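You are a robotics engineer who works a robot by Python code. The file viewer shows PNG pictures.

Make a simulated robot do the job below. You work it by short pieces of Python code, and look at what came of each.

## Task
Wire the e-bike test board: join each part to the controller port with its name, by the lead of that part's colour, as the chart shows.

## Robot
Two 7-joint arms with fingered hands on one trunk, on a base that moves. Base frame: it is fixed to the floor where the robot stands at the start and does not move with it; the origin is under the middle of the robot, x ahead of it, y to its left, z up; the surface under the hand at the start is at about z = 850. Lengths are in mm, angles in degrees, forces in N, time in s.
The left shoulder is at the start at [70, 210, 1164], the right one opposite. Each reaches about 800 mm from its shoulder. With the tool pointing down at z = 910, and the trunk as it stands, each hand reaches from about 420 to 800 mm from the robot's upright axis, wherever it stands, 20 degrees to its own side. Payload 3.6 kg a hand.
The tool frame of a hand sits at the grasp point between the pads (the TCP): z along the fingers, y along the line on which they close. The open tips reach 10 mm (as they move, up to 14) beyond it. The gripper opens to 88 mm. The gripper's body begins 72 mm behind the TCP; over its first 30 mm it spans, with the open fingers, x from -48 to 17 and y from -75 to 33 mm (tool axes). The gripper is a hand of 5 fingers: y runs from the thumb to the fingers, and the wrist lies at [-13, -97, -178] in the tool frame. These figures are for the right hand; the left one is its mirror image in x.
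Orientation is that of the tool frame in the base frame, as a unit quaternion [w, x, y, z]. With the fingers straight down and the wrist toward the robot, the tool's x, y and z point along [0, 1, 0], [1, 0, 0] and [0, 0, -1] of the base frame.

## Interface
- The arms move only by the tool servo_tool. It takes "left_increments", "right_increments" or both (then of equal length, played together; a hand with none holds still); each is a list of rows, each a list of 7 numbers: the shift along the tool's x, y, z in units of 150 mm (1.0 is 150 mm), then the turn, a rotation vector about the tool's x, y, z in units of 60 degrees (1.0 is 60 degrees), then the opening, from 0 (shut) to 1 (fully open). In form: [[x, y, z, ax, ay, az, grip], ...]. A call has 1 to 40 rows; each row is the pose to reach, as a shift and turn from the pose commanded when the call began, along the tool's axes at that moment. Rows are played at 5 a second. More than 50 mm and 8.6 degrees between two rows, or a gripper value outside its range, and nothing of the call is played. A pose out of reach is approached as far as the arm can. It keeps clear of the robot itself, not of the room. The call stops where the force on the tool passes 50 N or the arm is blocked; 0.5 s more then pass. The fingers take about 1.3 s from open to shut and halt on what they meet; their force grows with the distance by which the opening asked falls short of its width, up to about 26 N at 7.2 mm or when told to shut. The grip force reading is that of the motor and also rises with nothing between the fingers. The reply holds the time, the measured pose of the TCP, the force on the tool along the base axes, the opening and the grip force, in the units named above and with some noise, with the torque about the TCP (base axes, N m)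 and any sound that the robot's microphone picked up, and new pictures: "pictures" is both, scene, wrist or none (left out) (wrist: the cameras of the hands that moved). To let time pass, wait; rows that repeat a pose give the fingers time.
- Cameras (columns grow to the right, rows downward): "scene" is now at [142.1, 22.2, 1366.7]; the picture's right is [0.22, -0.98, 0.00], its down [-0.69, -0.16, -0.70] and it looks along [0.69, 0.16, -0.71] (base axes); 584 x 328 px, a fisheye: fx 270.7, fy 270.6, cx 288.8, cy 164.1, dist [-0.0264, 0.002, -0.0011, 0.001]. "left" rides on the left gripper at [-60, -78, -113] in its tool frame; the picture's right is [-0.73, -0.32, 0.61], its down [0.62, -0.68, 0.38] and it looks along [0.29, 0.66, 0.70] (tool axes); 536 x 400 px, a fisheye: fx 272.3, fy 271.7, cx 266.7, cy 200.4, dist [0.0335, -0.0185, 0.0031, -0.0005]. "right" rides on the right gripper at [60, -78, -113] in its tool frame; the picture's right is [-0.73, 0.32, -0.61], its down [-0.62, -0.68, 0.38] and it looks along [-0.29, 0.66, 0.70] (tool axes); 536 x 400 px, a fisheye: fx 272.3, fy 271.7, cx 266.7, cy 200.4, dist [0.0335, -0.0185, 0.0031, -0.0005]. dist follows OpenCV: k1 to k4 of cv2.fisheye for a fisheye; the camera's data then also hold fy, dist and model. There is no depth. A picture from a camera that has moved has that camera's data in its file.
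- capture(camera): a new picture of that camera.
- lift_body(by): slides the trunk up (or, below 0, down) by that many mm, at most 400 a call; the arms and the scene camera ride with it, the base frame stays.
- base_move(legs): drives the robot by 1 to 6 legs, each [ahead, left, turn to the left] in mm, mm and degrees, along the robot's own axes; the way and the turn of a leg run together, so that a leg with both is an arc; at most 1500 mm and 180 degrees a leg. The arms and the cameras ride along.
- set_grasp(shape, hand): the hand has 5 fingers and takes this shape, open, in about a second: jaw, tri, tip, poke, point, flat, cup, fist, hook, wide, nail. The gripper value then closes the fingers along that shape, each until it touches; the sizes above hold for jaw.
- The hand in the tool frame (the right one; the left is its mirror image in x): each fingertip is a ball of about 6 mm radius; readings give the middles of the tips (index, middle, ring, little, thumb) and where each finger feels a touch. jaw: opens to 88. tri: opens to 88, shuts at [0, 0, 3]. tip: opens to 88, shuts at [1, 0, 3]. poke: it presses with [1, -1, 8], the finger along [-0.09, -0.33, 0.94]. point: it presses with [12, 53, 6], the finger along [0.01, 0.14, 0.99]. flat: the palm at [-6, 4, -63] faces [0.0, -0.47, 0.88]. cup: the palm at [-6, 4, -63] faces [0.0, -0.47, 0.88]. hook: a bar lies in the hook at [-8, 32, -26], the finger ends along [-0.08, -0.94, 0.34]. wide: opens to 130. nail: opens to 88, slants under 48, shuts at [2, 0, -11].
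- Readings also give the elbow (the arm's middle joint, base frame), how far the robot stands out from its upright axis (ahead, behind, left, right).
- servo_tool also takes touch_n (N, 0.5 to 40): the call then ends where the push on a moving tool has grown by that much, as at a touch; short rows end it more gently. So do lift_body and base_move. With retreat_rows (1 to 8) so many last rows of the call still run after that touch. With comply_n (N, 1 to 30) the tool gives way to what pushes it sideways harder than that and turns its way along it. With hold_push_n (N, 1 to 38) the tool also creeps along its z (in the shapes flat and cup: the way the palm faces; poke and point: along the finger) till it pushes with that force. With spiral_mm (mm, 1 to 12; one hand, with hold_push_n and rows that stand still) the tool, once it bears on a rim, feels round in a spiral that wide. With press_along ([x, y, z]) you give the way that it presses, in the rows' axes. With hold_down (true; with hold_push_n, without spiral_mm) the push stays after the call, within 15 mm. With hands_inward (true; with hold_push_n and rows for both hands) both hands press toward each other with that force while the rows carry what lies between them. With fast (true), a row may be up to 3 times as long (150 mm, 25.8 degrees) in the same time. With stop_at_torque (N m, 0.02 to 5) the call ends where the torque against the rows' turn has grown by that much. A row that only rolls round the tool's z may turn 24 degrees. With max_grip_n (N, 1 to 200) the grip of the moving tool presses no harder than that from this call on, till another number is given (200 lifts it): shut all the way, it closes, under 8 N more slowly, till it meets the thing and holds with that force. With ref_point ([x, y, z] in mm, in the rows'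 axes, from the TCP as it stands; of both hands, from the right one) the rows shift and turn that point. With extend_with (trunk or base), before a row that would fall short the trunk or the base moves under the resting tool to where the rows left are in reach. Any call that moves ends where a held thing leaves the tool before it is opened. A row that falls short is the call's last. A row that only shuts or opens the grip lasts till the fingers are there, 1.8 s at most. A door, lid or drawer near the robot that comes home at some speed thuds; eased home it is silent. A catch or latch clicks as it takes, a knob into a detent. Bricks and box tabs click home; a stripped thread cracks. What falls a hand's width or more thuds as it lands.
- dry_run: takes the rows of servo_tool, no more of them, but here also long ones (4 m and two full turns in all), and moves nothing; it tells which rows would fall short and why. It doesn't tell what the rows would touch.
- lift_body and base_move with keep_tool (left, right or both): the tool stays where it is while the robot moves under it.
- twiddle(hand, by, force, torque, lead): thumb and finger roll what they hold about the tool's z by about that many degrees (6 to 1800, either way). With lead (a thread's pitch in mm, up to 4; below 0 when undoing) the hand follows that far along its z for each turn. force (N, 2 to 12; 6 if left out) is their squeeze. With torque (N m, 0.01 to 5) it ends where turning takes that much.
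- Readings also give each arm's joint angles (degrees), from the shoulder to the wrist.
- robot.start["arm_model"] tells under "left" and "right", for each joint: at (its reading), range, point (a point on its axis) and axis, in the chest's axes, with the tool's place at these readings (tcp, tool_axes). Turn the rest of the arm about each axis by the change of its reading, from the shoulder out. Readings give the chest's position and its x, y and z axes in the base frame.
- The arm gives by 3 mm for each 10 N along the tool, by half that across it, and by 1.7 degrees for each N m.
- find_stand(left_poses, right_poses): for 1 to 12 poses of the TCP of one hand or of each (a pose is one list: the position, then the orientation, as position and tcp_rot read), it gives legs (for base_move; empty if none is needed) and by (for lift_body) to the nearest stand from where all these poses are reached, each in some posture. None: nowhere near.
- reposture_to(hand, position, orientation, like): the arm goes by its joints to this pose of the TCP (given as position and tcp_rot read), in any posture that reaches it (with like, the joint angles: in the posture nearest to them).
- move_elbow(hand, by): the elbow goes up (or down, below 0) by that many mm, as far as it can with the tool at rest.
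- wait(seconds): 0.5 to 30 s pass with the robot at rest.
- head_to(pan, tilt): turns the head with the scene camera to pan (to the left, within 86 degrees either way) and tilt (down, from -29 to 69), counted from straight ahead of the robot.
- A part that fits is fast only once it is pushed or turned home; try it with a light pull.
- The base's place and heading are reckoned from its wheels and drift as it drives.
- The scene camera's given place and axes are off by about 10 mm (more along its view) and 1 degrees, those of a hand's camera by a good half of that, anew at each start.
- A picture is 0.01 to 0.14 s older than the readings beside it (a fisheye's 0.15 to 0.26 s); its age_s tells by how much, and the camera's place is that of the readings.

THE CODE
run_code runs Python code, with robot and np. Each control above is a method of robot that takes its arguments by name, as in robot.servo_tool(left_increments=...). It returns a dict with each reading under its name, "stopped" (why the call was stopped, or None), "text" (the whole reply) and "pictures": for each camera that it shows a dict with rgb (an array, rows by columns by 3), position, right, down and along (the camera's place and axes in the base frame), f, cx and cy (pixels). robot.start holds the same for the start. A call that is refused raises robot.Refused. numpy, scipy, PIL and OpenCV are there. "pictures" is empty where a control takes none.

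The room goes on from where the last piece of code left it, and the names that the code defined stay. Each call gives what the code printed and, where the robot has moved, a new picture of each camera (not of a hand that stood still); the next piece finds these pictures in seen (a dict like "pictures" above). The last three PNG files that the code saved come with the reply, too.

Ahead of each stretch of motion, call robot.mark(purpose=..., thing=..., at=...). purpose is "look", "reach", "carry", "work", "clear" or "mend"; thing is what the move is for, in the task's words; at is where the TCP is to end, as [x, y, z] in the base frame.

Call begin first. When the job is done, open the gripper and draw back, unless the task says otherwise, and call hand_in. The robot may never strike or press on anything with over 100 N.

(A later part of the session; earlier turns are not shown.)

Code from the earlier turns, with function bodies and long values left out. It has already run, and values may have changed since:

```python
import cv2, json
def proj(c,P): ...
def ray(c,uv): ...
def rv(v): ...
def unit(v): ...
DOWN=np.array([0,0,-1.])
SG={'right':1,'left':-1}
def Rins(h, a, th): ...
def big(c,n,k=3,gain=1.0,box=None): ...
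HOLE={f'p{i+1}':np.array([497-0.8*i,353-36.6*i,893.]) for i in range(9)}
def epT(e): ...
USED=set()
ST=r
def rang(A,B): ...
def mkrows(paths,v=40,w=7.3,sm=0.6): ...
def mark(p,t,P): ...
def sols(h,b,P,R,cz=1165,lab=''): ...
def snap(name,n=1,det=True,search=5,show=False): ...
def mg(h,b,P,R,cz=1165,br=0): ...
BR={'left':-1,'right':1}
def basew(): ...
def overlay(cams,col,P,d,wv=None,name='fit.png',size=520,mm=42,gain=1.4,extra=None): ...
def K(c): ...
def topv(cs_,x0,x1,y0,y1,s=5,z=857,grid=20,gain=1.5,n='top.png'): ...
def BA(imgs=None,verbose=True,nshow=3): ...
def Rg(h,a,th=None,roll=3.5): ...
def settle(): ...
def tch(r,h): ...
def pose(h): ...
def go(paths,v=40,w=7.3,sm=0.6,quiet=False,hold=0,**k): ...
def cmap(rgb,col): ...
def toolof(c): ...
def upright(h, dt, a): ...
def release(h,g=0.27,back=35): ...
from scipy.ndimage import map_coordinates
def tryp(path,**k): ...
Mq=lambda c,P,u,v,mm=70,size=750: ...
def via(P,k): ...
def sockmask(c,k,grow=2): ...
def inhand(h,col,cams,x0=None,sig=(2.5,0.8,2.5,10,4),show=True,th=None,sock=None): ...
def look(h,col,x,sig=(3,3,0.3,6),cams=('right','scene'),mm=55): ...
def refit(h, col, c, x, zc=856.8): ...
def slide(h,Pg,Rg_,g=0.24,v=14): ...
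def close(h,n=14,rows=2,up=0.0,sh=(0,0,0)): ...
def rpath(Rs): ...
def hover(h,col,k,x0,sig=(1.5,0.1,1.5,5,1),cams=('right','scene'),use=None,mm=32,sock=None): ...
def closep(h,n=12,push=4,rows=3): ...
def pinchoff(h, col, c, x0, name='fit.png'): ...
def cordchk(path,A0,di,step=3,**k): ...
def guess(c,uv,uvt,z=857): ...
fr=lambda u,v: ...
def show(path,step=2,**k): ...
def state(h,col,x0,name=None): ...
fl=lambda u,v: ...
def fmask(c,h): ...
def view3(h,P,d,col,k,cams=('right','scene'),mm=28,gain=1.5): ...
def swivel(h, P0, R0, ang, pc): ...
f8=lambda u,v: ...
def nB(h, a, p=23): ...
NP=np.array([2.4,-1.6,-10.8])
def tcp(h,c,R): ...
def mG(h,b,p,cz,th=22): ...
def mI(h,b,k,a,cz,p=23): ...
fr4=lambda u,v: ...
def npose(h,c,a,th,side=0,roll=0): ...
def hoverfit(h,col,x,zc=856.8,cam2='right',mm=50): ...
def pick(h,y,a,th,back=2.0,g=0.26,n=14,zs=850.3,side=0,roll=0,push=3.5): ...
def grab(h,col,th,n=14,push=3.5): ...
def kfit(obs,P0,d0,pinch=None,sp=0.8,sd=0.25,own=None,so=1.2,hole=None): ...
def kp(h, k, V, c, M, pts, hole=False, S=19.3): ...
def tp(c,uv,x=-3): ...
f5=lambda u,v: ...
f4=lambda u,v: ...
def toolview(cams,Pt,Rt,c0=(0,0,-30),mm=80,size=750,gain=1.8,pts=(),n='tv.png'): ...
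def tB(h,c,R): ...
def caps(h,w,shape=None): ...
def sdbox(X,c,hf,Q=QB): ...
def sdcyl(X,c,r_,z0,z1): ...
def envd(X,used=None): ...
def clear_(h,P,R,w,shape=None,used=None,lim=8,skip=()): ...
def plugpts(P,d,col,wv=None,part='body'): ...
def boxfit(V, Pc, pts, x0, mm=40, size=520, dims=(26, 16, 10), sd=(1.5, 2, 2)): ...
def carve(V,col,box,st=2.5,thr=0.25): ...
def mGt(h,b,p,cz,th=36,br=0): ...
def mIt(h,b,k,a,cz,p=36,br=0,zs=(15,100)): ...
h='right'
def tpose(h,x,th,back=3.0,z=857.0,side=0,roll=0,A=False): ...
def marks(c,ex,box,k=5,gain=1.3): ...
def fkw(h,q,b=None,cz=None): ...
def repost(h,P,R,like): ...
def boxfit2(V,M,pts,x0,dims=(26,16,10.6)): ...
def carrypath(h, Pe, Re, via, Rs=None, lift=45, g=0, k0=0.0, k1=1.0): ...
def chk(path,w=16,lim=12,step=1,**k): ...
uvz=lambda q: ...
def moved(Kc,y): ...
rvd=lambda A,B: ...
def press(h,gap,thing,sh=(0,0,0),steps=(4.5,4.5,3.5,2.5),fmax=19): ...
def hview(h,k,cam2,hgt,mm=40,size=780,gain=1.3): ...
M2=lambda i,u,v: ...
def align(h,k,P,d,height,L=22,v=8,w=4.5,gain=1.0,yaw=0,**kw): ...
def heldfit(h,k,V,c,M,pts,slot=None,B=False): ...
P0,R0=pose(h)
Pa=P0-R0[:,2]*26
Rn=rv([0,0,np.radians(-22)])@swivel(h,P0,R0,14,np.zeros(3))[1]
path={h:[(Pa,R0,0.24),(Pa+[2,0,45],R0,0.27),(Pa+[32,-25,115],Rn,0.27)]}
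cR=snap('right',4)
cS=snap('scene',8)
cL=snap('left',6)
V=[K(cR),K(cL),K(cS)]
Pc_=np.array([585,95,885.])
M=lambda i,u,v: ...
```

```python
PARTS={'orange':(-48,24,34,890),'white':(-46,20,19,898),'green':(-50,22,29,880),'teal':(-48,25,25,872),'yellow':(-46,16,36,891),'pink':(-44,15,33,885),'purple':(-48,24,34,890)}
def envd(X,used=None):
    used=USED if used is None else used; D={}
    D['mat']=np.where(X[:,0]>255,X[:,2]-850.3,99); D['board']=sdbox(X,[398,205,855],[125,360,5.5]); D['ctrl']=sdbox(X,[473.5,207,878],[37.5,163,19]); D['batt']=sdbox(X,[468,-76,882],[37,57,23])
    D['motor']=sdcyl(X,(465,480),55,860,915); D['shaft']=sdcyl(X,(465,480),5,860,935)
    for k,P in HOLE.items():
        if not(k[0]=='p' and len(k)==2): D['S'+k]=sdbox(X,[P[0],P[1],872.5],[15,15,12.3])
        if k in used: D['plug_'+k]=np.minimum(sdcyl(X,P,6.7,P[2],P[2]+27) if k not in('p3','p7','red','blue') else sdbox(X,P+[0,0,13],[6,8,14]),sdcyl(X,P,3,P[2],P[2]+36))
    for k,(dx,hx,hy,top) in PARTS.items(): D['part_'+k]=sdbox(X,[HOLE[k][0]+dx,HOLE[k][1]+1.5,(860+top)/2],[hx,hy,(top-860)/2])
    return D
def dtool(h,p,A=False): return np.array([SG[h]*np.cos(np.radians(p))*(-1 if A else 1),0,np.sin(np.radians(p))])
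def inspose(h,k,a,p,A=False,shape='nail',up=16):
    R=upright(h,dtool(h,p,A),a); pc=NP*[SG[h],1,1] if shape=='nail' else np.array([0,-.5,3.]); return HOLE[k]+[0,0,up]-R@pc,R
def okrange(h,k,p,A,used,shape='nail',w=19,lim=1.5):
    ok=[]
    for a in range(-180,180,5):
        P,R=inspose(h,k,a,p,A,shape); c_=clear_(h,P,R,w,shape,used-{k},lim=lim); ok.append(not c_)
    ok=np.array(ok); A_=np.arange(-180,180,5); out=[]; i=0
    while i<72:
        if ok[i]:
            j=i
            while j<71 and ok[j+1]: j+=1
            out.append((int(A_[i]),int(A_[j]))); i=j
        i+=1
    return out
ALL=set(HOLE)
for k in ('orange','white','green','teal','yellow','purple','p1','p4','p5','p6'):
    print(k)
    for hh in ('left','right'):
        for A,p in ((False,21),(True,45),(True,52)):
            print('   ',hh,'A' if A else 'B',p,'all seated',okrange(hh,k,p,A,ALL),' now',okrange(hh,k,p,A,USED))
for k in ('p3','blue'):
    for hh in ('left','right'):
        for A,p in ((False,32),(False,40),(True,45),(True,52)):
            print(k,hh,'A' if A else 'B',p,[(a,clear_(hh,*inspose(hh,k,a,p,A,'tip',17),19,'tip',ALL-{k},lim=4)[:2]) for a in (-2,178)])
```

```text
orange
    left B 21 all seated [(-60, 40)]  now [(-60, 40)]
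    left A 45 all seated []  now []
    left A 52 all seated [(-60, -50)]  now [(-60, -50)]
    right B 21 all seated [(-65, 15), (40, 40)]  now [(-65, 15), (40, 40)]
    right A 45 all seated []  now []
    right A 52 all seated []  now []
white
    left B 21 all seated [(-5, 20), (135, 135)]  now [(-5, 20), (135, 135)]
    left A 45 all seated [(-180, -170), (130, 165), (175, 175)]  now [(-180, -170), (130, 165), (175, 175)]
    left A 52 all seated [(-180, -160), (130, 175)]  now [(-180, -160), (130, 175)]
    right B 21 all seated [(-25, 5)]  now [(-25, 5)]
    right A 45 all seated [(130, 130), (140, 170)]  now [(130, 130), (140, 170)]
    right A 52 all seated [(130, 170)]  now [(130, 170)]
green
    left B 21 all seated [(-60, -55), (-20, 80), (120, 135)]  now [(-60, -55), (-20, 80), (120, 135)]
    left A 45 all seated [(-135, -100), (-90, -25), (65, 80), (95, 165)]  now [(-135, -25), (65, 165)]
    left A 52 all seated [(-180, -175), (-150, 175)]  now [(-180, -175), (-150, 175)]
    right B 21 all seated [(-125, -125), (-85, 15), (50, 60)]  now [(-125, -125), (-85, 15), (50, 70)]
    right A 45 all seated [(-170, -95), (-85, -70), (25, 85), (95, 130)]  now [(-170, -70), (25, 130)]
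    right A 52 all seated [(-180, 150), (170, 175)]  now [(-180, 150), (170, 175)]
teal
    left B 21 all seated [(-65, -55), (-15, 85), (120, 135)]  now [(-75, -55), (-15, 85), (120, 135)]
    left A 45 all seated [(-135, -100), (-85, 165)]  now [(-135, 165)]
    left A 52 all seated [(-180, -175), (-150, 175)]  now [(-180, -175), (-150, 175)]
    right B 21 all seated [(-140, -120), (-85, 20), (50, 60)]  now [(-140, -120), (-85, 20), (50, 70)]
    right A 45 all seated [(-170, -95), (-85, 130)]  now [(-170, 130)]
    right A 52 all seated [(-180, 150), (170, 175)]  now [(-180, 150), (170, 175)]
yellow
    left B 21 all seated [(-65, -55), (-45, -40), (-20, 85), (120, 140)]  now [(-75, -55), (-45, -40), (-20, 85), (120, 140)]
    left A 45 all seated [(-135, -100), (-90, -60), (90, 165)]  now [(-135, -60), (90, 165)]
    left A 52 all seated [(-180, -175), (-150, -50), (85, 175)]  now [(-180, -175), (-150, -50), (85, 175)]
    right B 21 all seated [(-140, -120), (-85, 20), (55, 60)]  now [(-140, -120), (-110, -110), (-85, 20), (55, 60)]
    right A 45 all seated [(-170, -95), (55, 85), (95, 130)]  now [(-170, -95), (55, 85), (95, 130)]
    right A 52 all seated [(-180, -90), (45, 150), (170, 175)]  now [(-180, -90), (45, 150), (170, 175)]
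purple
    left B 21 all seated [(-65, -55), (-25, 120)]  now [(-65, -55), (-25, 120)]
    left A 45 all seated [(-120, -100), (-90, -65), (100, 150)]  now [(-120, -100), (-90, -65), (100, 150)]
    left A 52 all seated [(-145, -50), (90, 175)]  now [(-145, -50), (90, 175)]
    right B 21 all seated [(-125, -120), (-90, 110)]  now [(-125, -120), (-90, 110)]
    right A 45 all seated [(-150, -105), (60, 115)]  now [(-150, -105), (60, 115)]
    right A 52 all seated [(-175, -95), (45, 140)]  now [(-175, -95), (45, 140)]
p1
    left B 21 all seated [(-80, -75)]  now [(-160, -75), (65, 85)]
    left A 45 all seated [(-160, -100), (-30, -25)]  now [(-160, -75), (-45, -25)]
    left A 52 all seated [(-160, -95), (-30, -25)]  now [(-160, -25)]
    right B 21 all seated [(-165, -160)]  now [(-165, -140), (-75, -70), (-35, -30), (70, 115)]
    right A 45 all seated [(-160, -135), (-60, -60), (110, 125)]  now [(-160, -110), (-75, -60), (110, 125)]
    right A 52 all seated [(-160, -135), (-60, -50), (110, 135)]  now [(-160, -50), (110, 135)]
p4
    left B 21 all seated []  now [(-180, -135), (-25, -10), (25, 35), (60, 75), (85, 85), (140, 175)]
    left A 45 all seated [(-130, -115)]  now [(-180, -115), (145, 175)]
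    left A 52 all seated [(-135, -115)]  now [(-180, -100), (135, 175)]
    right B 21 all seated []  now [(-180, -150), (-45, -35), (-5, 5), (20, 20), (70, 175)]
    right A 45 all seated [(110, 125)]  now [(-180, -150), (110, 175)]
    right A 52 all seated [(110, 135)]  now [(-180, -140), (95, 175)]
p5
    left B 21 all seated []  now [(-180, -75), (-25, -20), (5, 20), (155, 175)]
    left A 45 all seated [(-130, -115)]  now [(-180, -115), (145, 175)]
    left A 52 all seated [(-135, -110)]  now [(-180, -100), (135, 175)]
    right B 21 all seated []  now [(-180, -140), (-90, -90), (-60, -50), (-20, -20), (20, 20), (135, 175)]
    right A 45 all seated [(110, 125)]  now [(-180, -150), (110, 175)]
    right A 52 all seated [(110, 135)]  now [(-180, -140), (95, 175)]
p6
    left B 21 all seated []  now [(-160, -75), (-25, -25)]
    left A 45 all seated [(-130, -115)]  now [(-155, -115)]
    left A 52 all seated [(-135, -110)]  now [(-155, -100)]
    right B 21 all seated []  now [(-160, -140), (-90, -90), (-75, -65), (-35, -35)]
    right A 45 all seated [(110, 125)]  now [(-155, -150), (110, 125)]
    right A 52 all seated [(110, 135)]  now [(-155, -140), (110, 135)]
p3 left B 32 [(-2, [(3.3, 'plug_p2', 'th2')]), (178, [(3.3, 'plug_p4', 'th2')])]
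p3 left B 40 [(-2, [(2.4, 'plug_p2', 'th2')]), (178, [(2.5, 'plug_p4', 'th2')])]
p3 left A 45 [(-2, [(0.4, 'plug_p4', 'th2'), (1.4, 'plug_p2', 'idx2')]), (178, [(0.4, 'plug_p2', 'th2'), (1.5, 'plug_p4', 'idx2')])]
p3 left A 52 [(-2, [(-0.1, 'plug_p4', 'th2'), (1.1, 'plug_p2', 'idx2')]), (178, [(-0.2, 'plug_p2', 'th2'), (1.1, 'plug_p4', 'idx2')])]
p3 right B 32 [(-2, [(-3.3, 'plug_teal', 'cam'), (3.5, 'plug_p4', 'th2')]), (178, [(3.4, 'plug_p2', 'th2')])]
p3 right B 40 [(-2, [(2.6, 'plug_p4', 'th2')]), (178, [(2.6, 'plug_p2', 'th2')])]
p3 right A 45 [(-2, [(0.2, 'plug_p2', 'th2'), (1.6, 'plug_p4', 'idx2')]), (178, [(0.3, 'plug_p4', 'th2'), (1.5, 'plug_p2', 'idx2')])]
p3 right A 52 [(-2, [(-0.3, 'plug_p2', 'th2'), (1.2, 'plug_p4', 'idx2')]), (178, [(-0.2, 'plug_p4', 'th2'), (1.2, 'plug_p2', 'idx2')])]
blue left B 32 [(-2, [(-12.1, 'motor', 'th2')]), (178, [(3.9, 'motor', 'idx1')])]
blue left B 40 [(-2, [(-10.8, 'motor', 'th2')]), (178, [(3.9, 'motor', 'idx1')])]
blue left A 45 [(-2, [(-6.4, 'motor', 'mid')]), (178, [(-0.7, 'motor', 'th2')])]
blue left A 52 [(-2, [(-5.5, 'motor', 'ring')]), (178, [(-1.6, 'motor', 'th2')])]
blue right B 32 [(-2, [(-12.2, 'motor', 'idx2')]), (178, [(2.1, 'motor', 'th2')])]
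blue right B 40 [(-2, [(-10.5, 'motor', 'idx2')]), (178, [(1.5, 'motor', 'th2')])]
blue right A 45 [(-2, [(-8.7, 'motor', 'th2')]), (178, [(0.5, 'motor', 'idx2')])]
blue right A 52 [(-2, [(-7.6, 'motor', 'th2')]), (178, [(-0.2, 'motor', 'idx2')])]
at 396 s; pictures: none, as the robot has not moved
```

```python
V=[K(cR),K(cS),K(cL)]
def scan2(V,col,uv,zs=(851,1020),use=(1,)):
    z=np.arange(zs[0],zs[1],0.5); d=ray(V[0],uv)[0]; X=V[0]['position']+np.outer((z-V[0]['position'][2])/d[2],d); out=[]
    for i in use:
        v=V[i]; m=cv2.GaussianBlur(cmap(v['rgb'],col).astype(np.float32),(0,0),0.6); q=proj(v,X); s=map_coordinates(m,[q[:,1],q[:,0]],order=1)
        pk=[j for j in range(1,len(z)-1) if s[j]>s[j-1] and s[j]>=s[j+1] and s[j]>0.3*s.max() and s[j]>0.03]
        out.append([np.round(X[j]).astype(int).tolist() for j in pk][:4])
    return out
for q in [(345,613),(420,597),(470,583),(560,552),(600,538),(640,528),(720,533),(775,541),(812,520),(790,450),(765,350),(755,240),(725,140),(690,70)]:
    print(q,scan2(V,'orange',np.array(q)/2.8-0.5+0.18,use=(1,2)))
big(cS,'s.png',k=6,gain=1.5,box=(200,50,440,190)); big(cL,'l.png',k=5,gain=1.6,box=(300,240,536,400))
```

```text
(345, 613) [[[536, 104, 891], [527, 103, 900], [503, 101, 927]], [[548, 105, 878], [535, 104, 892], [501, 101, 928], [500, 101, 930]]]
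(420, 597) [[[536, 116, 920], [530, 115, 926], [515, 112, 940], [507, 111, 946]], [[612, 127, 852], [544, 117, 912], [511, 112, 942], [478, 107, 972]]]
(470, 583) [[[631, 142, 860], [512, 119, 956], [508, 118, 960], [501, 117, 965]], [[612, 138, 876], [550, 126, 926], [543, 125, 932], [541, 124, 933]]]
(560, 552) [[[667, 175, 877], [659, 172, 882], [649, 170, 888], [640, 167, 894]], [[607, 158, 916], [569, 148, 942], [460, 117, 1014]]]
(600, 538) [[[631, 174, 918], [623, 172, 922], [608, 167, 931], [594, 163, 940]], [[581, 159, 948]]]
(640, 528) [[[711, 209, 892], [614, 176, 944], [607, 174, 947], [600, 171, 951]], [[533, 148, 987], [509, 140, 1000]]]
(720, 533) [[[677, 202, 951], [644, 190, 964], [637, 188, 967]], [[563, 162, 997], [558, 160, 999], [552, 158, 1002], [546, 156, 1004]]]
(775, 541) [[[659, 197, 984]], [[570, 165, 1012], [556, 159, 1017], [549, 157, 1019]]]
(812, 520) [[[636, 200, 1004]], []]
(790, 450) [[[936, 383, 886], [607, 215, 996]], [[559, 191, 1012], [556, 189, 1014], [552, 187, 1015], [548, 185, 1016]]]
(765, 350) [[[576, 238, 988]], [[517, 198, 1012]]]
(755, 240) [[[545, 264, 984]], [[528, 247, 993]]]
(725, 140) [[[521, 290, 972]], [[522, 291, 971], [495, 258, 989], [479, 237, 1000], [460, 214, 1012]]]
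(690, 70) [[[502, 307, 958]], [[503, 309, 958], [479, 273, 978], [469, 257, 986], [451, 229, 1002]]]
at 396 s; pictures: s.png, l.png
```

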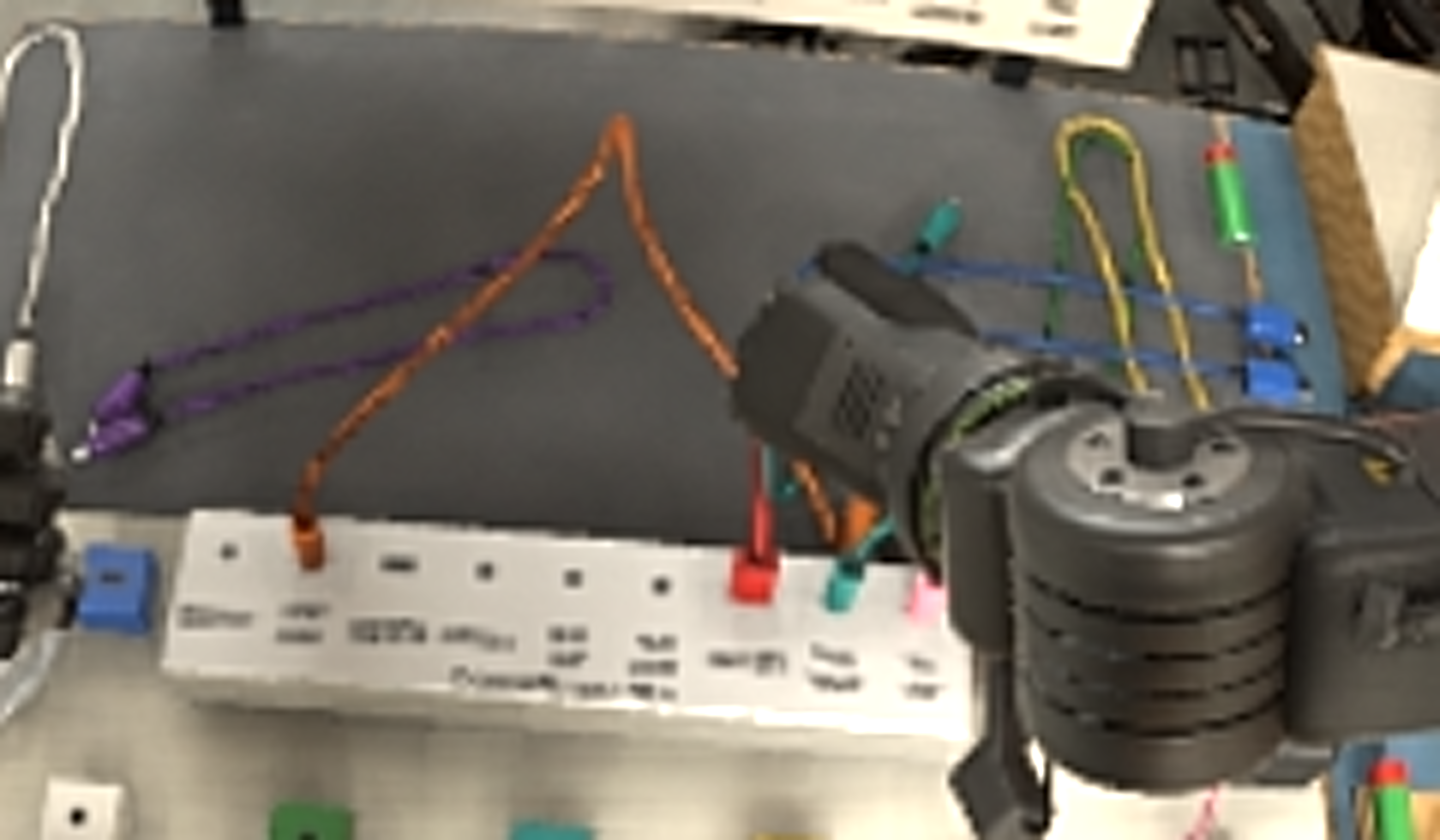

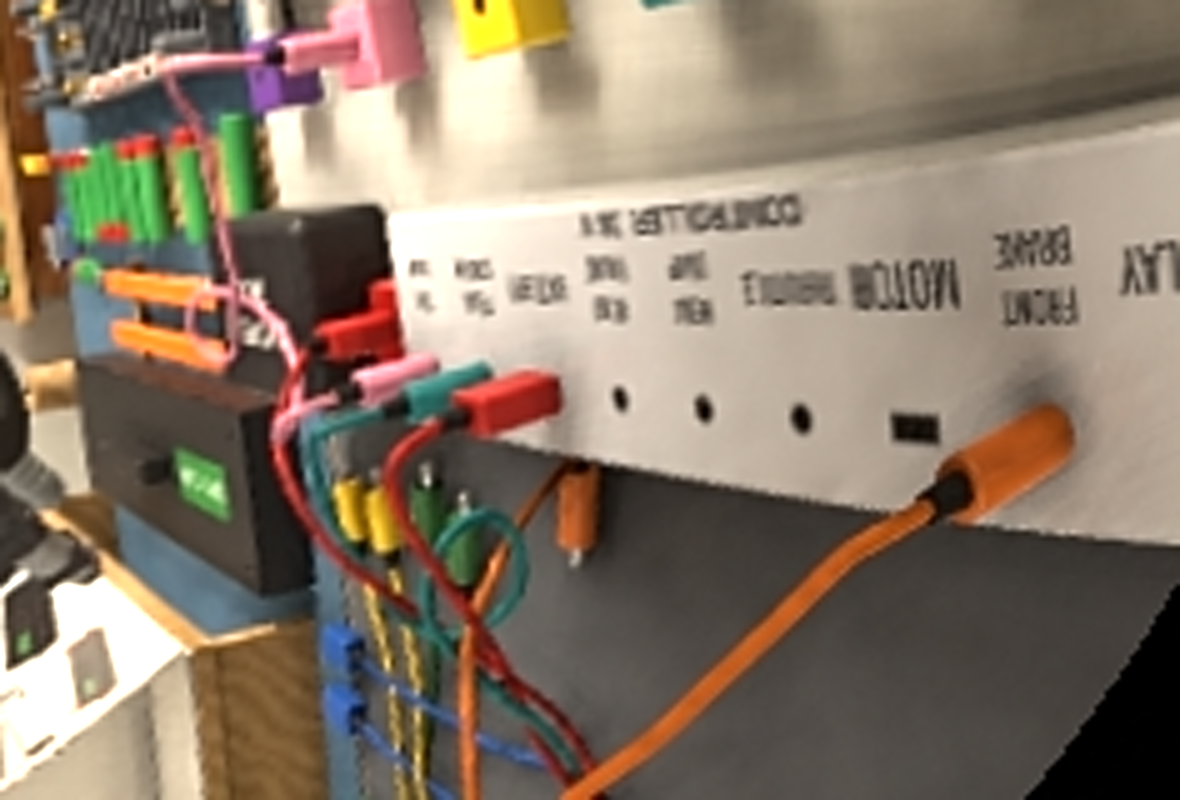

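```python
def cordR(h,u,beta,phi,sgn=1):
    u=unit(u); n=unit(np.cross([0,0,1.],u))*sgn; up=np.cross(u,n)*sgn; b,p=np.radians([beta,phi])
    y=np.cos(b)*n+np.sin(b)*up; z=np.cos(p)*(-np.cos(b)*up+np.sin(b)*n)+np.sin(p)*u; return np.array([np.cross(y,z),y,z]).T
b=basew(); cz=ST['chest position'][2]; Cp=np.array([598,169,947.]); u=np.array([0.87,0.49,0.03])
for be in (15,25,35,45):
    for ph in (20,35,50):
        R=cordR(h,u,be,ph); print(be,ph,[round(mg(h,b,P,R,cz,-1)) for P in (Cp,Cp+[100,70,15],Cp+[95,120,-40])],[round(mg(h,b,P,R,cz,1)) for P in (Cp,Cp+[100,70,15],Cp+[95,120,-40])],'cam',np.round(Cp+R@[63,-84,-120]),'turn',round(rang(R,pose(h)[1])))
for p in ((585,225,215),(585,225,240),(590,240,200),(570,260,230),(590,230,270)): print(p,mG('left',b,p,cz,25))
print([(a,round(mI('left',b,'orange',a,cz,21))) for a in (-60,-45,-30,-15,0)],[(a,round(mI('left',b,'p6',a,cz,21))) for a in (-85,-75)])
```

```text
15 20 [21, -99, -99] [26, -99, -99] cam [ 560.   28. 1010.] turn 64
15 35 [32, -99, -99] [40, -99, -99] cam [540.  25. 982.] turn 59
15 50 [34, -99, -99] [47, -99, -99] cam [526.  27. 949.] turn 57
25 20 [10, -99, -99] [13, -99, -99] cam [566.  19. 991.] turn 68
25 35 [24, -99, -99] [29, -99, -99] cam [543.  20. 964.] turn 63
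25 50 [28, -99, -99] [37, -99, -99] cam [526.  27. 934.] turn 60
35 20 [-99, -99, -99] [-99, -99, -99] cam [569.  14. 971.] turn 74
35 35 [13, -99, -99] [16, -99, -99] cam [544.  19. 946.] turn 68
35 50 [20, -99, -99] [26, -99, -99] cam [525.  30. 919.] turn 64
45 20 [-99, -99, -99] [-99, -99, -99] cam [571.  12. 949.] turn 81
45 35 [-98, -99, -99] [-98, -99, -99] cam [544.  20. 928.] turn 74
45 50 [12, -99, -99] [15, -99, -99] cam [523.  35. 904.] turn 70
(585, 225, 215) 46.698623329024656
(585, 225, 240) 60.052120405853515
(590, 240, 200) 37.72131618237799
(570, 260, 230) 59.15759246762576
(590, 230, 270) 43.150216388853266
[(-60, 9), (-45, 11), (-30, 16), (-15, 7), (0, 3)] [(-85, 21), (-75, 32)]
at 396 s; pictures: none, as the robot has not moved
```

```python
h='left'; BR['left']=0
for hd in (30,15):
  for ph in (20,35,50):
    R=Rins(h,hd,ph); print(hd,ph,[round(mg(h,b,tcp(h,P,R),R,cz,0)) for P in (Cp,Cp+[115,60,10],Cp+[95,125,-70])]); sols(h,b,tcp(h,Cp,R),R,cz,'   ')
Rc_=Rins(h,28,38); Pc0=tcp(h,Cp,Rc_)
P0,R0=pose(h); F,a_=rpath([R0,Rc_]); print(a_)
pl=[(P0+[35,-20,0],F(0.25),0.3),(np.array([500,250,1080]),F(0.7),0.33),(Pc0-Rc_[:,2]*85,Rc_,0.33),(Pc0-Rc_[:,2]*38,Rc_,0.33)]
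Pr,Rr=pose('right'); pr=[(Pr+[-5,-135,10],rv([0,0,np.radians(22)])@Rr,0.27)]*1
chk({h:pl},w=29,step=2,v=36); tryp({h:pl,'right':pr+pr},v=36)
```

```text
30 20 [35, 48, 57]
    | m 10 q [  68   34 -101  101 -154   48 -143] E [ 316  357 -106] | m 34 q [  76   32 -112  101   26  -45   47] E [333 348 -74]
30 35 [23, 42, 50]
    | m -2 q [  97    9 -147  103 -166   53  -94] E [374 242  17] | m 22 q [  80   25 -122  103   12  -58   58] E [349 317 -62]
30 50 [17, 33, 47]
    | m 9 q [  2  -3 -26 102 155  51 143] E [ 106  179 -304] | m 26 q [  6   3 -32 102 -25 -54 -28] E [ 124  212 -302]
15 20 [45, 52, 58]
    | m 17 q [  76   35 -111   99 -145   32 -154] E [325 361 -73] | m 43 q [ 67  37 -99  99  38 -37  15] E [ 309  369 -105]
15 35 [36, 53, 62]
    | m -1 q [  32   31  -59  104 -165   53  169] E [ 227  344 -226] | m 35 q [  72   34 -111  104   10  -44   36] E [322 357 -91]
15 50 [31, 49, 61]
    | m -7 q [  47   35  -86  105  171   54 -163] E [ 266  359 -181] | m 33 q [  8  13 -33 105  -5 -48 -41] E [ 133  260 -296]
93.351991640536
[ 408  340 1100] m 16 chart 370 []
[ 430  327 1099] m 11 chart 388 []
[ 452  306 1095] m -6 chart 404 []
[ 474  280 1088] m 1 chart 416 []
[ 497  253 1080] m 0 chart 422 []
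[ 526  206 1049] m 8 chart 410 []
[ 558  158 1009] m 14 chart 386 []
[584 160 972] m 17 chart 358 []
[586 161 970] m 17 chart 357 []
17 rows left hand would fall short: row 9, 10, 13, 14, 15, 16, 17 (row 9: joint 4 at its end (1 is at the shoulder); short by 7.0 mm and 4.0 degrees; the last pose is in reach with the trunk moved by -50.0 mm
17 rows left hand would fall short: row 9, 10, 13, 14, 15, 16, 17 (row 9: joint 4 at its end (1 is at the shoulder); short by 7.0 mm and 4.0 degrees; the last pose is in reach with the trunk moved by -50.0 mm
at 396 s; pictures: scene
```

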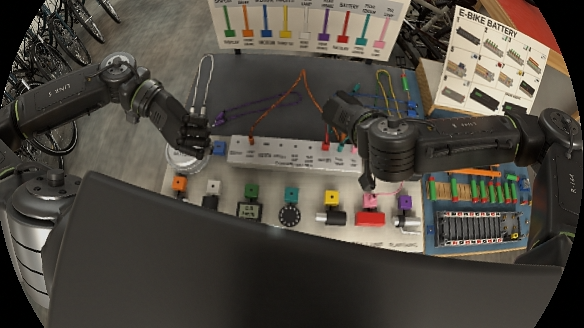

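```python
Rc_=Rins(h,25,30); Pc0=tcp(h,Cp,Rc_); F,a_=rpath([R0,Rc_]); print(a_)
pl=[(P0+[75,-5,-5],F(0.15),0.3),(np.array([550,290,1085]),F(0.5),0.33),(np.array([592,215,1060]),F(0.88),0.33),(Pc0+[-8,-4,75],Rc_,0.33),(Pc0+[-8,-4,32],Rc_,0.33)]
chk({h:pl},w=29,step=2,v=36); tryp({h:pl,'right':pr},v=36)
rows,ab=mkrows({h:pl,'right':pr},v=36)
from scipy.spatial.distance import cdist
def hh_gap(ab):
    o=[]
    for (Pl,Rl),(Pr_,Rr_) in zip(ab['left'],ab['right']):
        Xl,rl,_=caps('left',29); Xr,rr,_=caps('right',24); o.append(round((cdist(Pl+Xl@Rl.T,Pr_+Xr@Rr_.T)-rl[:,None]-rr[None]).min()))
    return o
print(hh_gap(ab))
```

```text
90.7345064153465
[ 423  342 1098] m -4 chart 353 []
[ 484  333 1094] m 24 chart 326 []
[ 519  311 1089] m 22 chart 326 []
[ 550  287 1084] m 20 chart 326 []
[ 570  255 1073] m 18 chart 332 []
[ 587  222 1061] m 20 chart 331 []
[ 596  178 1022] m 29 chart 328 []
[597 167 973] m 29 chart 325 []
[597 167 971] m 29 chart 325 []
17 rows left hand would fall short: row 15, 16, 17 (row 15: joint 5, 7 at its end (1 is at the shoulder); short by 8.0 mm and 1.0 degrees; another posture of the arm reaches the last pose; with extend_with th
17 rows left hand would fall short: row 15, 16, 17 (row 15: joint 5, 7 at its end (1 is at the shoulder); short by 8.0 mm and 1.0 degrees; another posture of the arm reaches the last pose; with extend_with th
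[185, 176, 165, 157, 152, 154, 156, 159, 161, 161, 163, 162, 151, 137, 131, 133, 134]
at 396 s; pictures: scene
```

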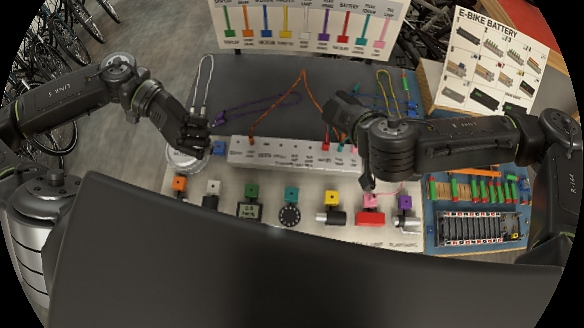

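```python
R=Rc_; sols(h,b,Pc0,R,cz,'pinch'); sols(h,b,Pc0+[-8,-4,90],R,cz,'above')
for a in (200,230,260):
    R=Rg(h,a,25,0); sols(h,b,tcp(h,[590,235,857],R),R,cz,'grasp %d'%a)
for a in (-55,-40,-25):
    P,R=inspose(h,'orange',a,21); sols(h,b,P,R,cz,'orange %d'%a)
P,R=inspose(h,'p6',-80,21); sols(h,b,P,R,cz,'p6')
q0=np.array(ST['left_joint angles']); q1=np.array([85,33,-115,108,18,-58,45.])
for k in np.linspace(0,1,7):
    P,R,E=fkw(h,q0+(q1-q0)*k); X,r_,N=caps(h,30); X=P+X@R.T; print(np.round(P),np.round(E),np.round(X.min(0)),np.round(X.max(0)))
```

```text
pinch | m 0 q [  66   34 -101  103 -165   52 -145] E [ 313  355 -116] | m 30 q [  74   31 -112  103   15  -50   45] E [330 346 -84]
above | m 11 q [  87   34 -111  114 -152   56 -138] E [336 358 -25] | m 26 q [  91   32 -116  114   28  -54   46] E [341 351  -6]
grasp 200 | m 37 q [  61   30 -104   56  -38   44  118] E [ 310  340 -138] | m 33 q [ 56  31 -93  56 130 -47 -57] E [ 298  342 -154]
grasp 230 | m 26 q [  67   39 -117   77  -38    8  145] E [ 298  380 -111] | m 58 q [ 47  41 -85  77  95 -23  -6] E [ 254  390 -165]
grasp 260 | m 12 q [  10   26  -31   91 -151   43 -144] E [ 141  330 -273] | m 52 q [ 46  44 -89  91  14 -28  95] E [ 242  400 -166]
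orange -55 | m 12 q [ 20  80 -87  84  -1  69 -53] E [ 96 506 -73] | m 8 q [-32  69 -18  84 154 -73 145] E [  31  493 -113]
orange -40 | m 21 q [-38  77 -25  91   0  59 -51] E [ 38 505 -80] | m 15 q [-47  56   5  91 148 -65 153] E [ -36  466 -134]
orange -25 | m 27 q [-38  81 -36  98  28  53 -70] E [ 47 509 -64] | m 22 q [  18   84  -99   98 -141  -58  102] E [ 82 511 -56]
p6 | m 26 q [  64   35 -115   76   -5   54  -28] E [ 301  365 -127] | m 7 q [ 53  38 -97  76 157 -57 163] E [ 274  374 -158]
[ 397.  342. 1102.] [ 256.  695. 1316.] [ 351.  340. 1103.] [ 452.  507. 1207.]
[ 465.  285. 1102.] [ 288.  682. 1275.] [ 415.  276. 1093.] [ 484.  473. 1180.]
[ 525.  240. 1094.] [ 327.  658. 1247.] [ 454.  224. 1081.] [ 532.  427. 1169.]
[ 570.  203. 1072.] [ 370.  625. 1234.] [ 467.  181. 1063.] [ 579.  375. 1151.]
[ 600.  178. 1043.] [ 411.  585. 1237.] [ 475.  148. 1039.] [ 614.  321. 1149.]
[ 621.  173. 1016.] [ 446.  539. 1254.] [ 481.  133. 1019.] [ 637.  272. 1151.]
[ 640.  193. 1008.] [ 472.  490. 1283.] [ 490.  145. 1015.] [ 655.  230. 1155.]
at 396 s; pictures: none, as the robot has not moved
```

```python
mark('clear','right hand, out of the left hand\'s way',pr[0][0]); r=go({'right':pr},v=36)
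mark('reach','orange lead, by its cord',Pc0)
r=repost(h,Pc0+[-8,-4,95],Rc_,[91,32,-116,114,28,-54,46])
r=go({h:[(Pc0+[-6,-3,28],Rc_,0.33)]},v=25); settle()
c=snap(h,2); o=snap('right',3); cS=snap('scene',6); BA(verbose=False); V=[K(c),K(o),K(cS)]; Pt,Rt=toolof(c)
overlay(V,None,Cp,DOWN,mm=70,size=520,extra=[Cp,Pt+Rt@(NP*[SG[h],1,1])]); M=lambda i,u,v:Mq(V[i],Cp,u-520*i,v,70,520)
```

```text
t 398.3 stopped: None | base [73.5, 200.3, -10.6] chest z 1320.5
  >> right joints allow a turn about the tool's z of [160.0, -10.0]
  right [ 493.4   -23.35 1051.38] F [-0.3, -0.1, 0.4] w 24.5 gf 0.0 q [ 104   64 -135  130   19  -14    2]
t 400.9 stopped: None | base [73.5, 200.3, -10.6] chest z 1315.3
  left [ 597.52  166.64 1033.77] F [0.1, 0.8, -0.5] w 24.0 gf 0.0 q [  90   34 -113  116   28  -56   44]
t 402.5 stopped: None | base [73.5, 200.3, -10.6] chest z 1318.2
  >> left joints allow a turn about the tool's z of [40.0, -30.0]
  left [599.04 167.4  966.89] F [0.5, -0.1, 0.1] w 28.2 gf 0.1 q [  81   31 -116  109   18  -53   48]
at 403 s; pictures: scene, right, left, fit.png
```

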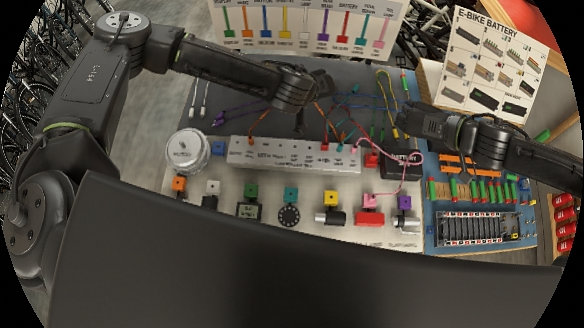

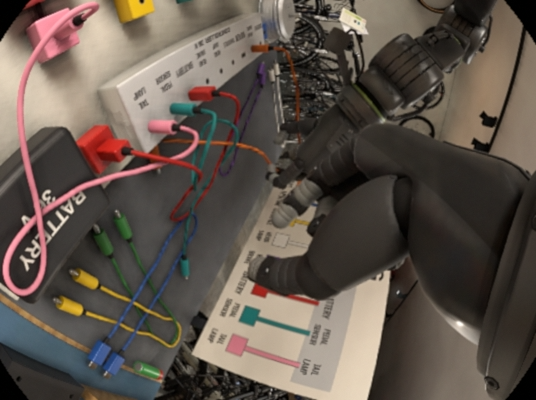

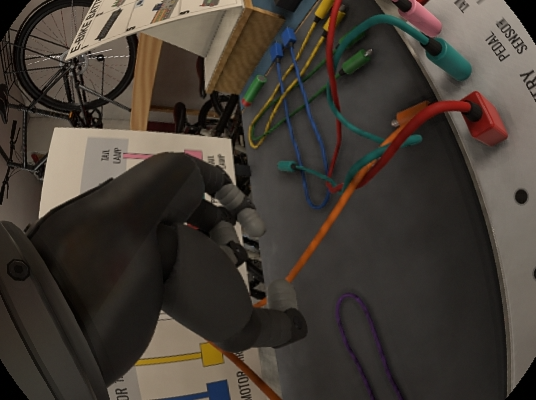

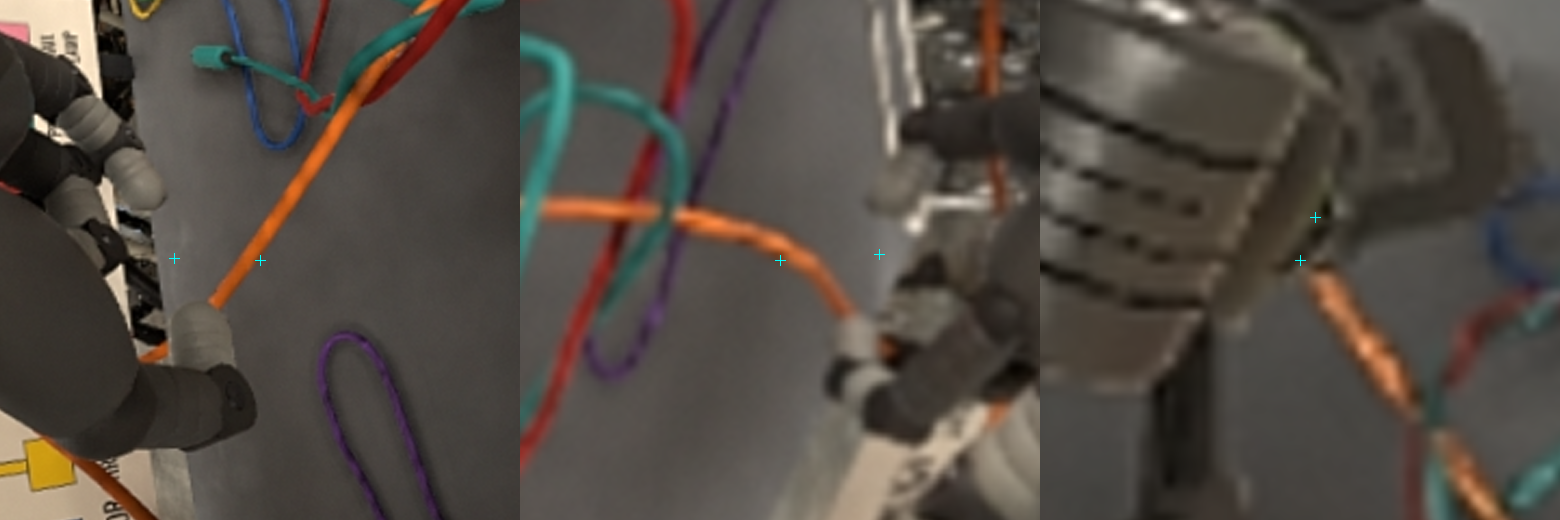

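```python
def onplane(V,M,i,a,b_,j,pts):
    n=np.cross(ray(V[i],M(i,*a))[0],ray(V[i],M(i,*b_))[0]); out=[]
    for q in pts:
        r_=ray(V[j],M(j,*q))[0]; out.append(V[j]['position']+r_*((V[i]['position']-V[j]['position'])@n)/(r_@n))
    return np.array(out)
X=onplane(V,M,0,(215,305),(290,197),1,[(700,218),(745,230),(775,243),(805,262),(830,290)]); print(X); print(np.round(proj(V[0],X)), [np.round(M(0,*q)) for q in ((215,305),(290,197))])
print(onplane(V,M,0,(215,305),(290,197),2,[(1320,282),(1360,345),(1400,402)]))
```

```text
[[566.96 144.64 940.51]
 [577.39 154.72 946.44]
 [586.78 162.31 950.07]
 [599.33 171.02 953.26]
 [616.29 180.32 954.74]]
[[342. 200.]
 [326. 225.]
 [313. 244.]
 [299. 265.]
 [285. 285.]] [array([288., 280.]), array([323., 231.])]
[[587.86 163.94 951.36]
 [570.28 153.11 948.45]
 [556.49 142.15 943.34]]
at 403 s; pictures: none, as the robot has not moved
```

```python
Cp=np.array([598.3,170.5,952.2]); dP=pose(h)[0]-Pt; print(dP); Rc_=Rins(h,28,30); Pc0=tcp(h,Cp+0.7*dP,Rc_); mark('reach','orange lead, by its cord',Pc0)
r=go({h:[(Pc0,Rc_,0.2)]},v=12,quiet=True); r=close(h,n=9,rows=2); r=settle(); tch(r,h)
c=snap(h,2); o=snap('right',3); V=[K(c),K(o)]
overlay(V,None,Cp,DOWN,mm=40,size=520,extra=[Cp])
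```

```text
[ 1.21 -1.7  -1.54]
   w 0.1 gf 8.9 tips [-3.3, 3.6, -9.6] [-2.4, -8.9, -10.8] touch None
   F [0.0, 0.4, 0.6] None
   w 0.1 gf 8.6 tips [-3.3, 3.6, -9.6] [-2.4, -8.9, -10.8] touch None
at 407 s; pictures: scene, left, fit.png
```

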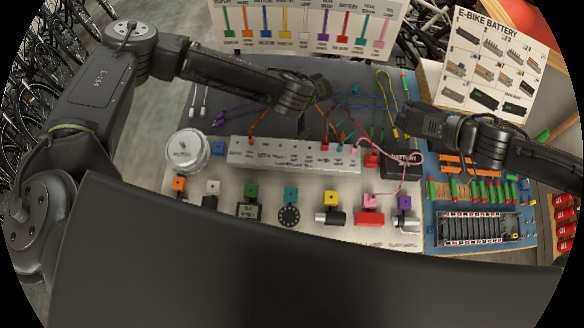

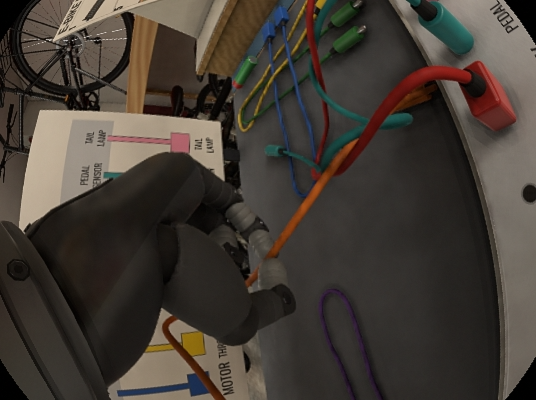

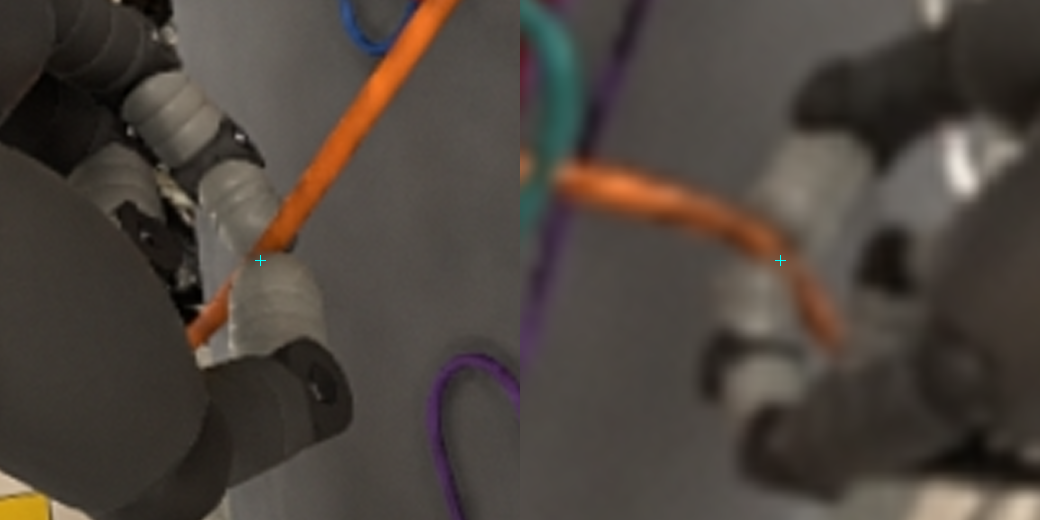

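```python
P0,R0=pose(h); mark('mend','orange lead, by its cord',P0-R0[:,2]*3)
r=go({h:[(P0-R0[:,2]*3,R0,0.11)]},v=6,hold=1,quiet=True); settle(); tch(ST,h)
c=snap(h,2); o=snap('right',3); V=[K(c),K(o)]; Pt,Rt=toolof(c); tips=[Pt+Rt@np.array(ST[h+'_fingertips'][i]) for i in (0,4)]
overlay(V,None,Cp,DOWN,mm=30,size=600,extra=tips+[np.mean(tips,0)]); M=lambda i,u,v:Mq(V[i],Cp,u-600*i,v,30,600)
```

```text
w 9.8 gf 0.0 tips [-2.3, 11.0, -10.5] [-2.0, -10.9, -12.0] touch None
at 409 s; pictures: scene, left, fit.png
```

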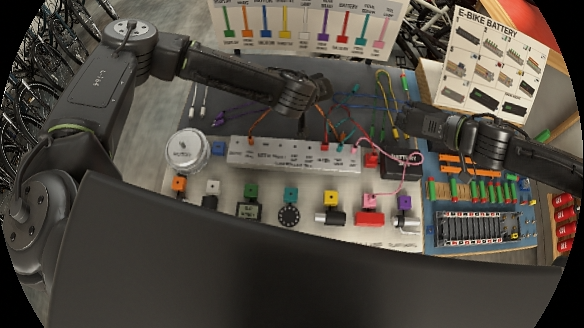

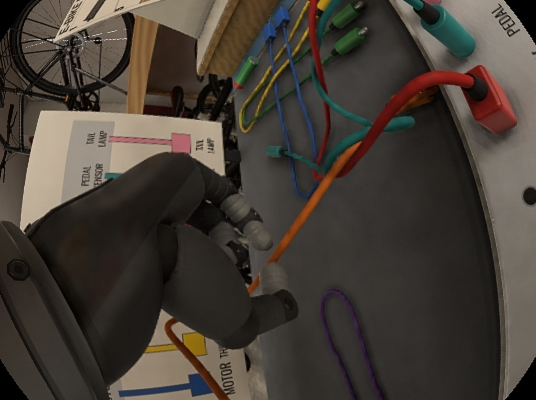

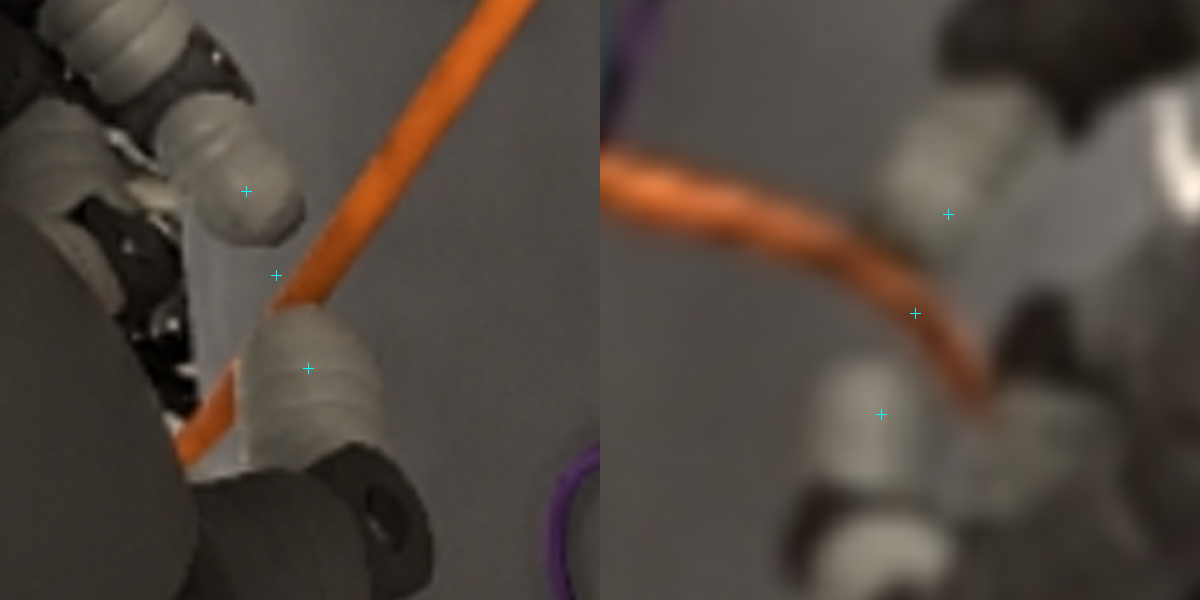

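```python
X=onplane(V,M,0,(215,425),(400,160),1,[(860+14,250+24),(905+14,288+24),(940+14,340+24)]); Y=(X-Pt)@Rt; print(Y)
dd=unit(Y[2]-Y[0]); m_=np.mean([ST[h+'_fingertips'][0],ST[h+'_fingertips'][4]],0); v=Y[1]-m_; print('dir',dd,'offset',v-(v@dd)*dd)
```

```text
[[ -7.56  -1.88 -10.29]
 [  2.05  -2.52  -6.41]
 [ 12.68  -2.03  -0.63]]
dir [ 0.9  -0.01  0.43] offset [-1.12 -2.53  2.31]
at 409 s; pictures: none, as the robot has not moved
```

```python
P0,R0=pose(h); r=close(h,n=9,rows=2,sh=R0@[-0.4,-1.2,0.9]); r=settle(); tch(r,h)
c=snap(h,2); o=snap('right',3); V=[K(c),K(o)]; Pt,Rt=toolof(c); tips=[Pt+Rt@np.array(ST[h+'_fingertips'][i]) for i in (0,4)]
overlay(V,None,Cp,DOWN,mm=30,size=600,extra=tips+[np.mean(tips,0)])
```

```text
w 0.3 gf 9.0 tips [-3.5, 5.1, -8.1] [-2.1, -7.1, -10.5] touch None
   F [-1.1, 0.5, 0.1] None
   w 0.3 gf 9.3 tips [-3.5, 5.1, -8.1] [-0.8, -7.6, -10.9] touch None
at 410 s; pictures: scene, left, fit.png
```

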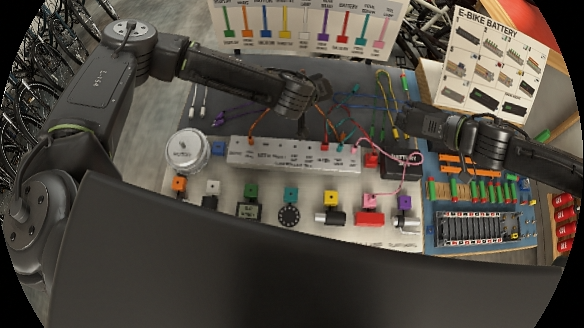

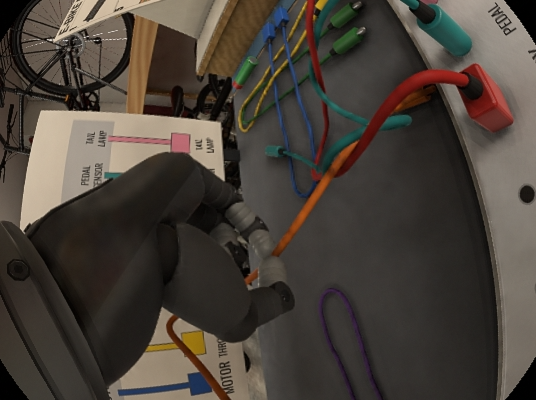

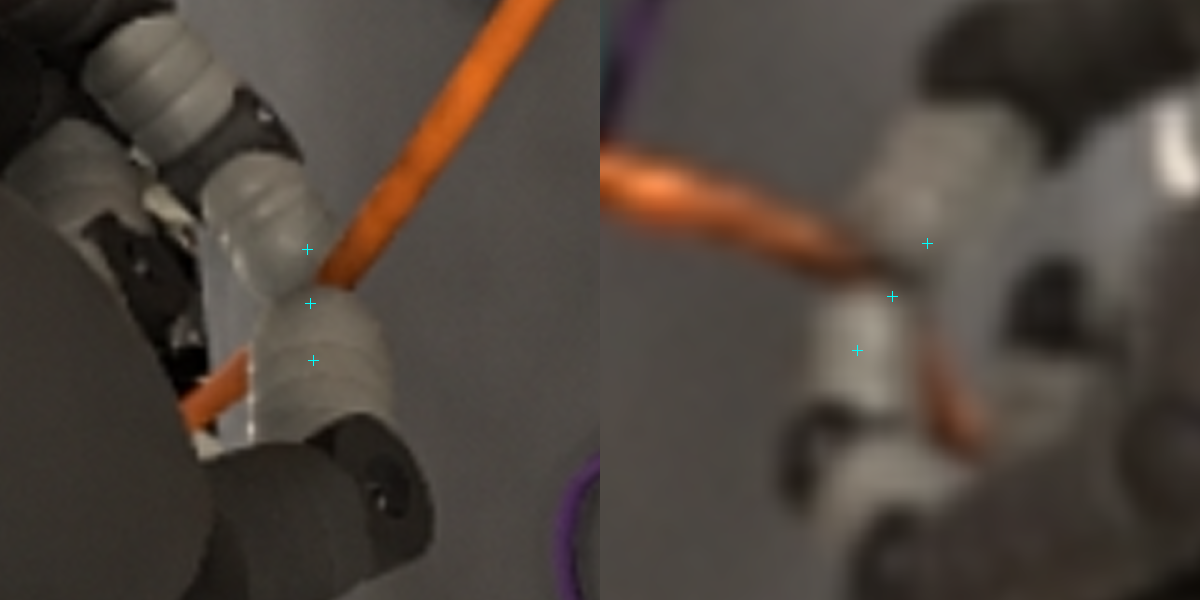

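```python
P0,R0=pose(h)
def Hp(c,a,th): R=Rins(h,a,th); return np.array(c,float)-R@np.array([SG[h]*2.4,-1.6,-19]),R
pa=[(*Hp((645,192,958),28,18),0),(*Hp((685,215,958),28,2),0),(*Hp((712,245,955),30,-10),0)]
pb=[(*Hp((728,300,952),36,-16),0),(*Hp((725,360,948),42,-20),0),(*Hp((700,420,925),48,-22),0)]
chk({h:pa+pb},w=2,step=2,v=25)
for p in pa+pb:
    H_=p[0]+p[1]@np.array([SG[h]*2.4,-1.6,-19]); print(np.round(H_),round(np.linalg.norm(H_-[496,315,933])),round(np.linalg.norm(H_-[556,135,935])))
```

```text
[619 178 943] m 34 chart 296 []
[660 199 940] m 46 chart 225 []
[693 221 938] m 46 chart 154 []
[716 260 935] m 39 chart 107 []
[725 309 932] m 30 chart 97 []
[720 358 927] m 30 chart 106 []
[703 402 912] m 33 chart 129 []
[698 415 906] m 34 chart 999 []
16 rows every row is in reach
[645. 192. 958.] 195 108
[685. 215. 958.] 215 154
[712. 245. 955.] 228 192
[728. 300. 952.] 233 239
[725. 360. 948.] 234 282
[700. 420. 925.] 230 319
at 410 s; pictures: scene
```

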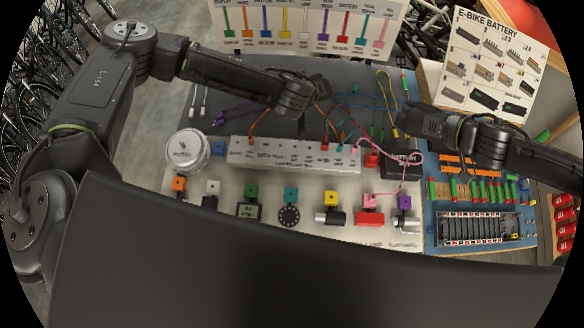

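```python
mark('mend','orange lead, by its cord',P0+R0[:,2]*9)
r=go({h:[(P0,R0,0.13),(P0+R0[:,2]*9,R0,0.13),(P0+R0[:,2]*9,R0,0)]},v=7,hold=1,quiet=True,max_grip_n=6); tch(r,h)
c=snap(h,2,det=False); o=snap('right',3); V=[K(c),K(o)]
overlay(V,None,Cp,DOWN,mm=40,size=520)
```

```text
w 0.3 gf 5.8 tips [-4.2, 3.5, -10.4] [-1.8, -3.7, -11.1] touch None
at 414 s; pictures: scene, left, fit.png
```

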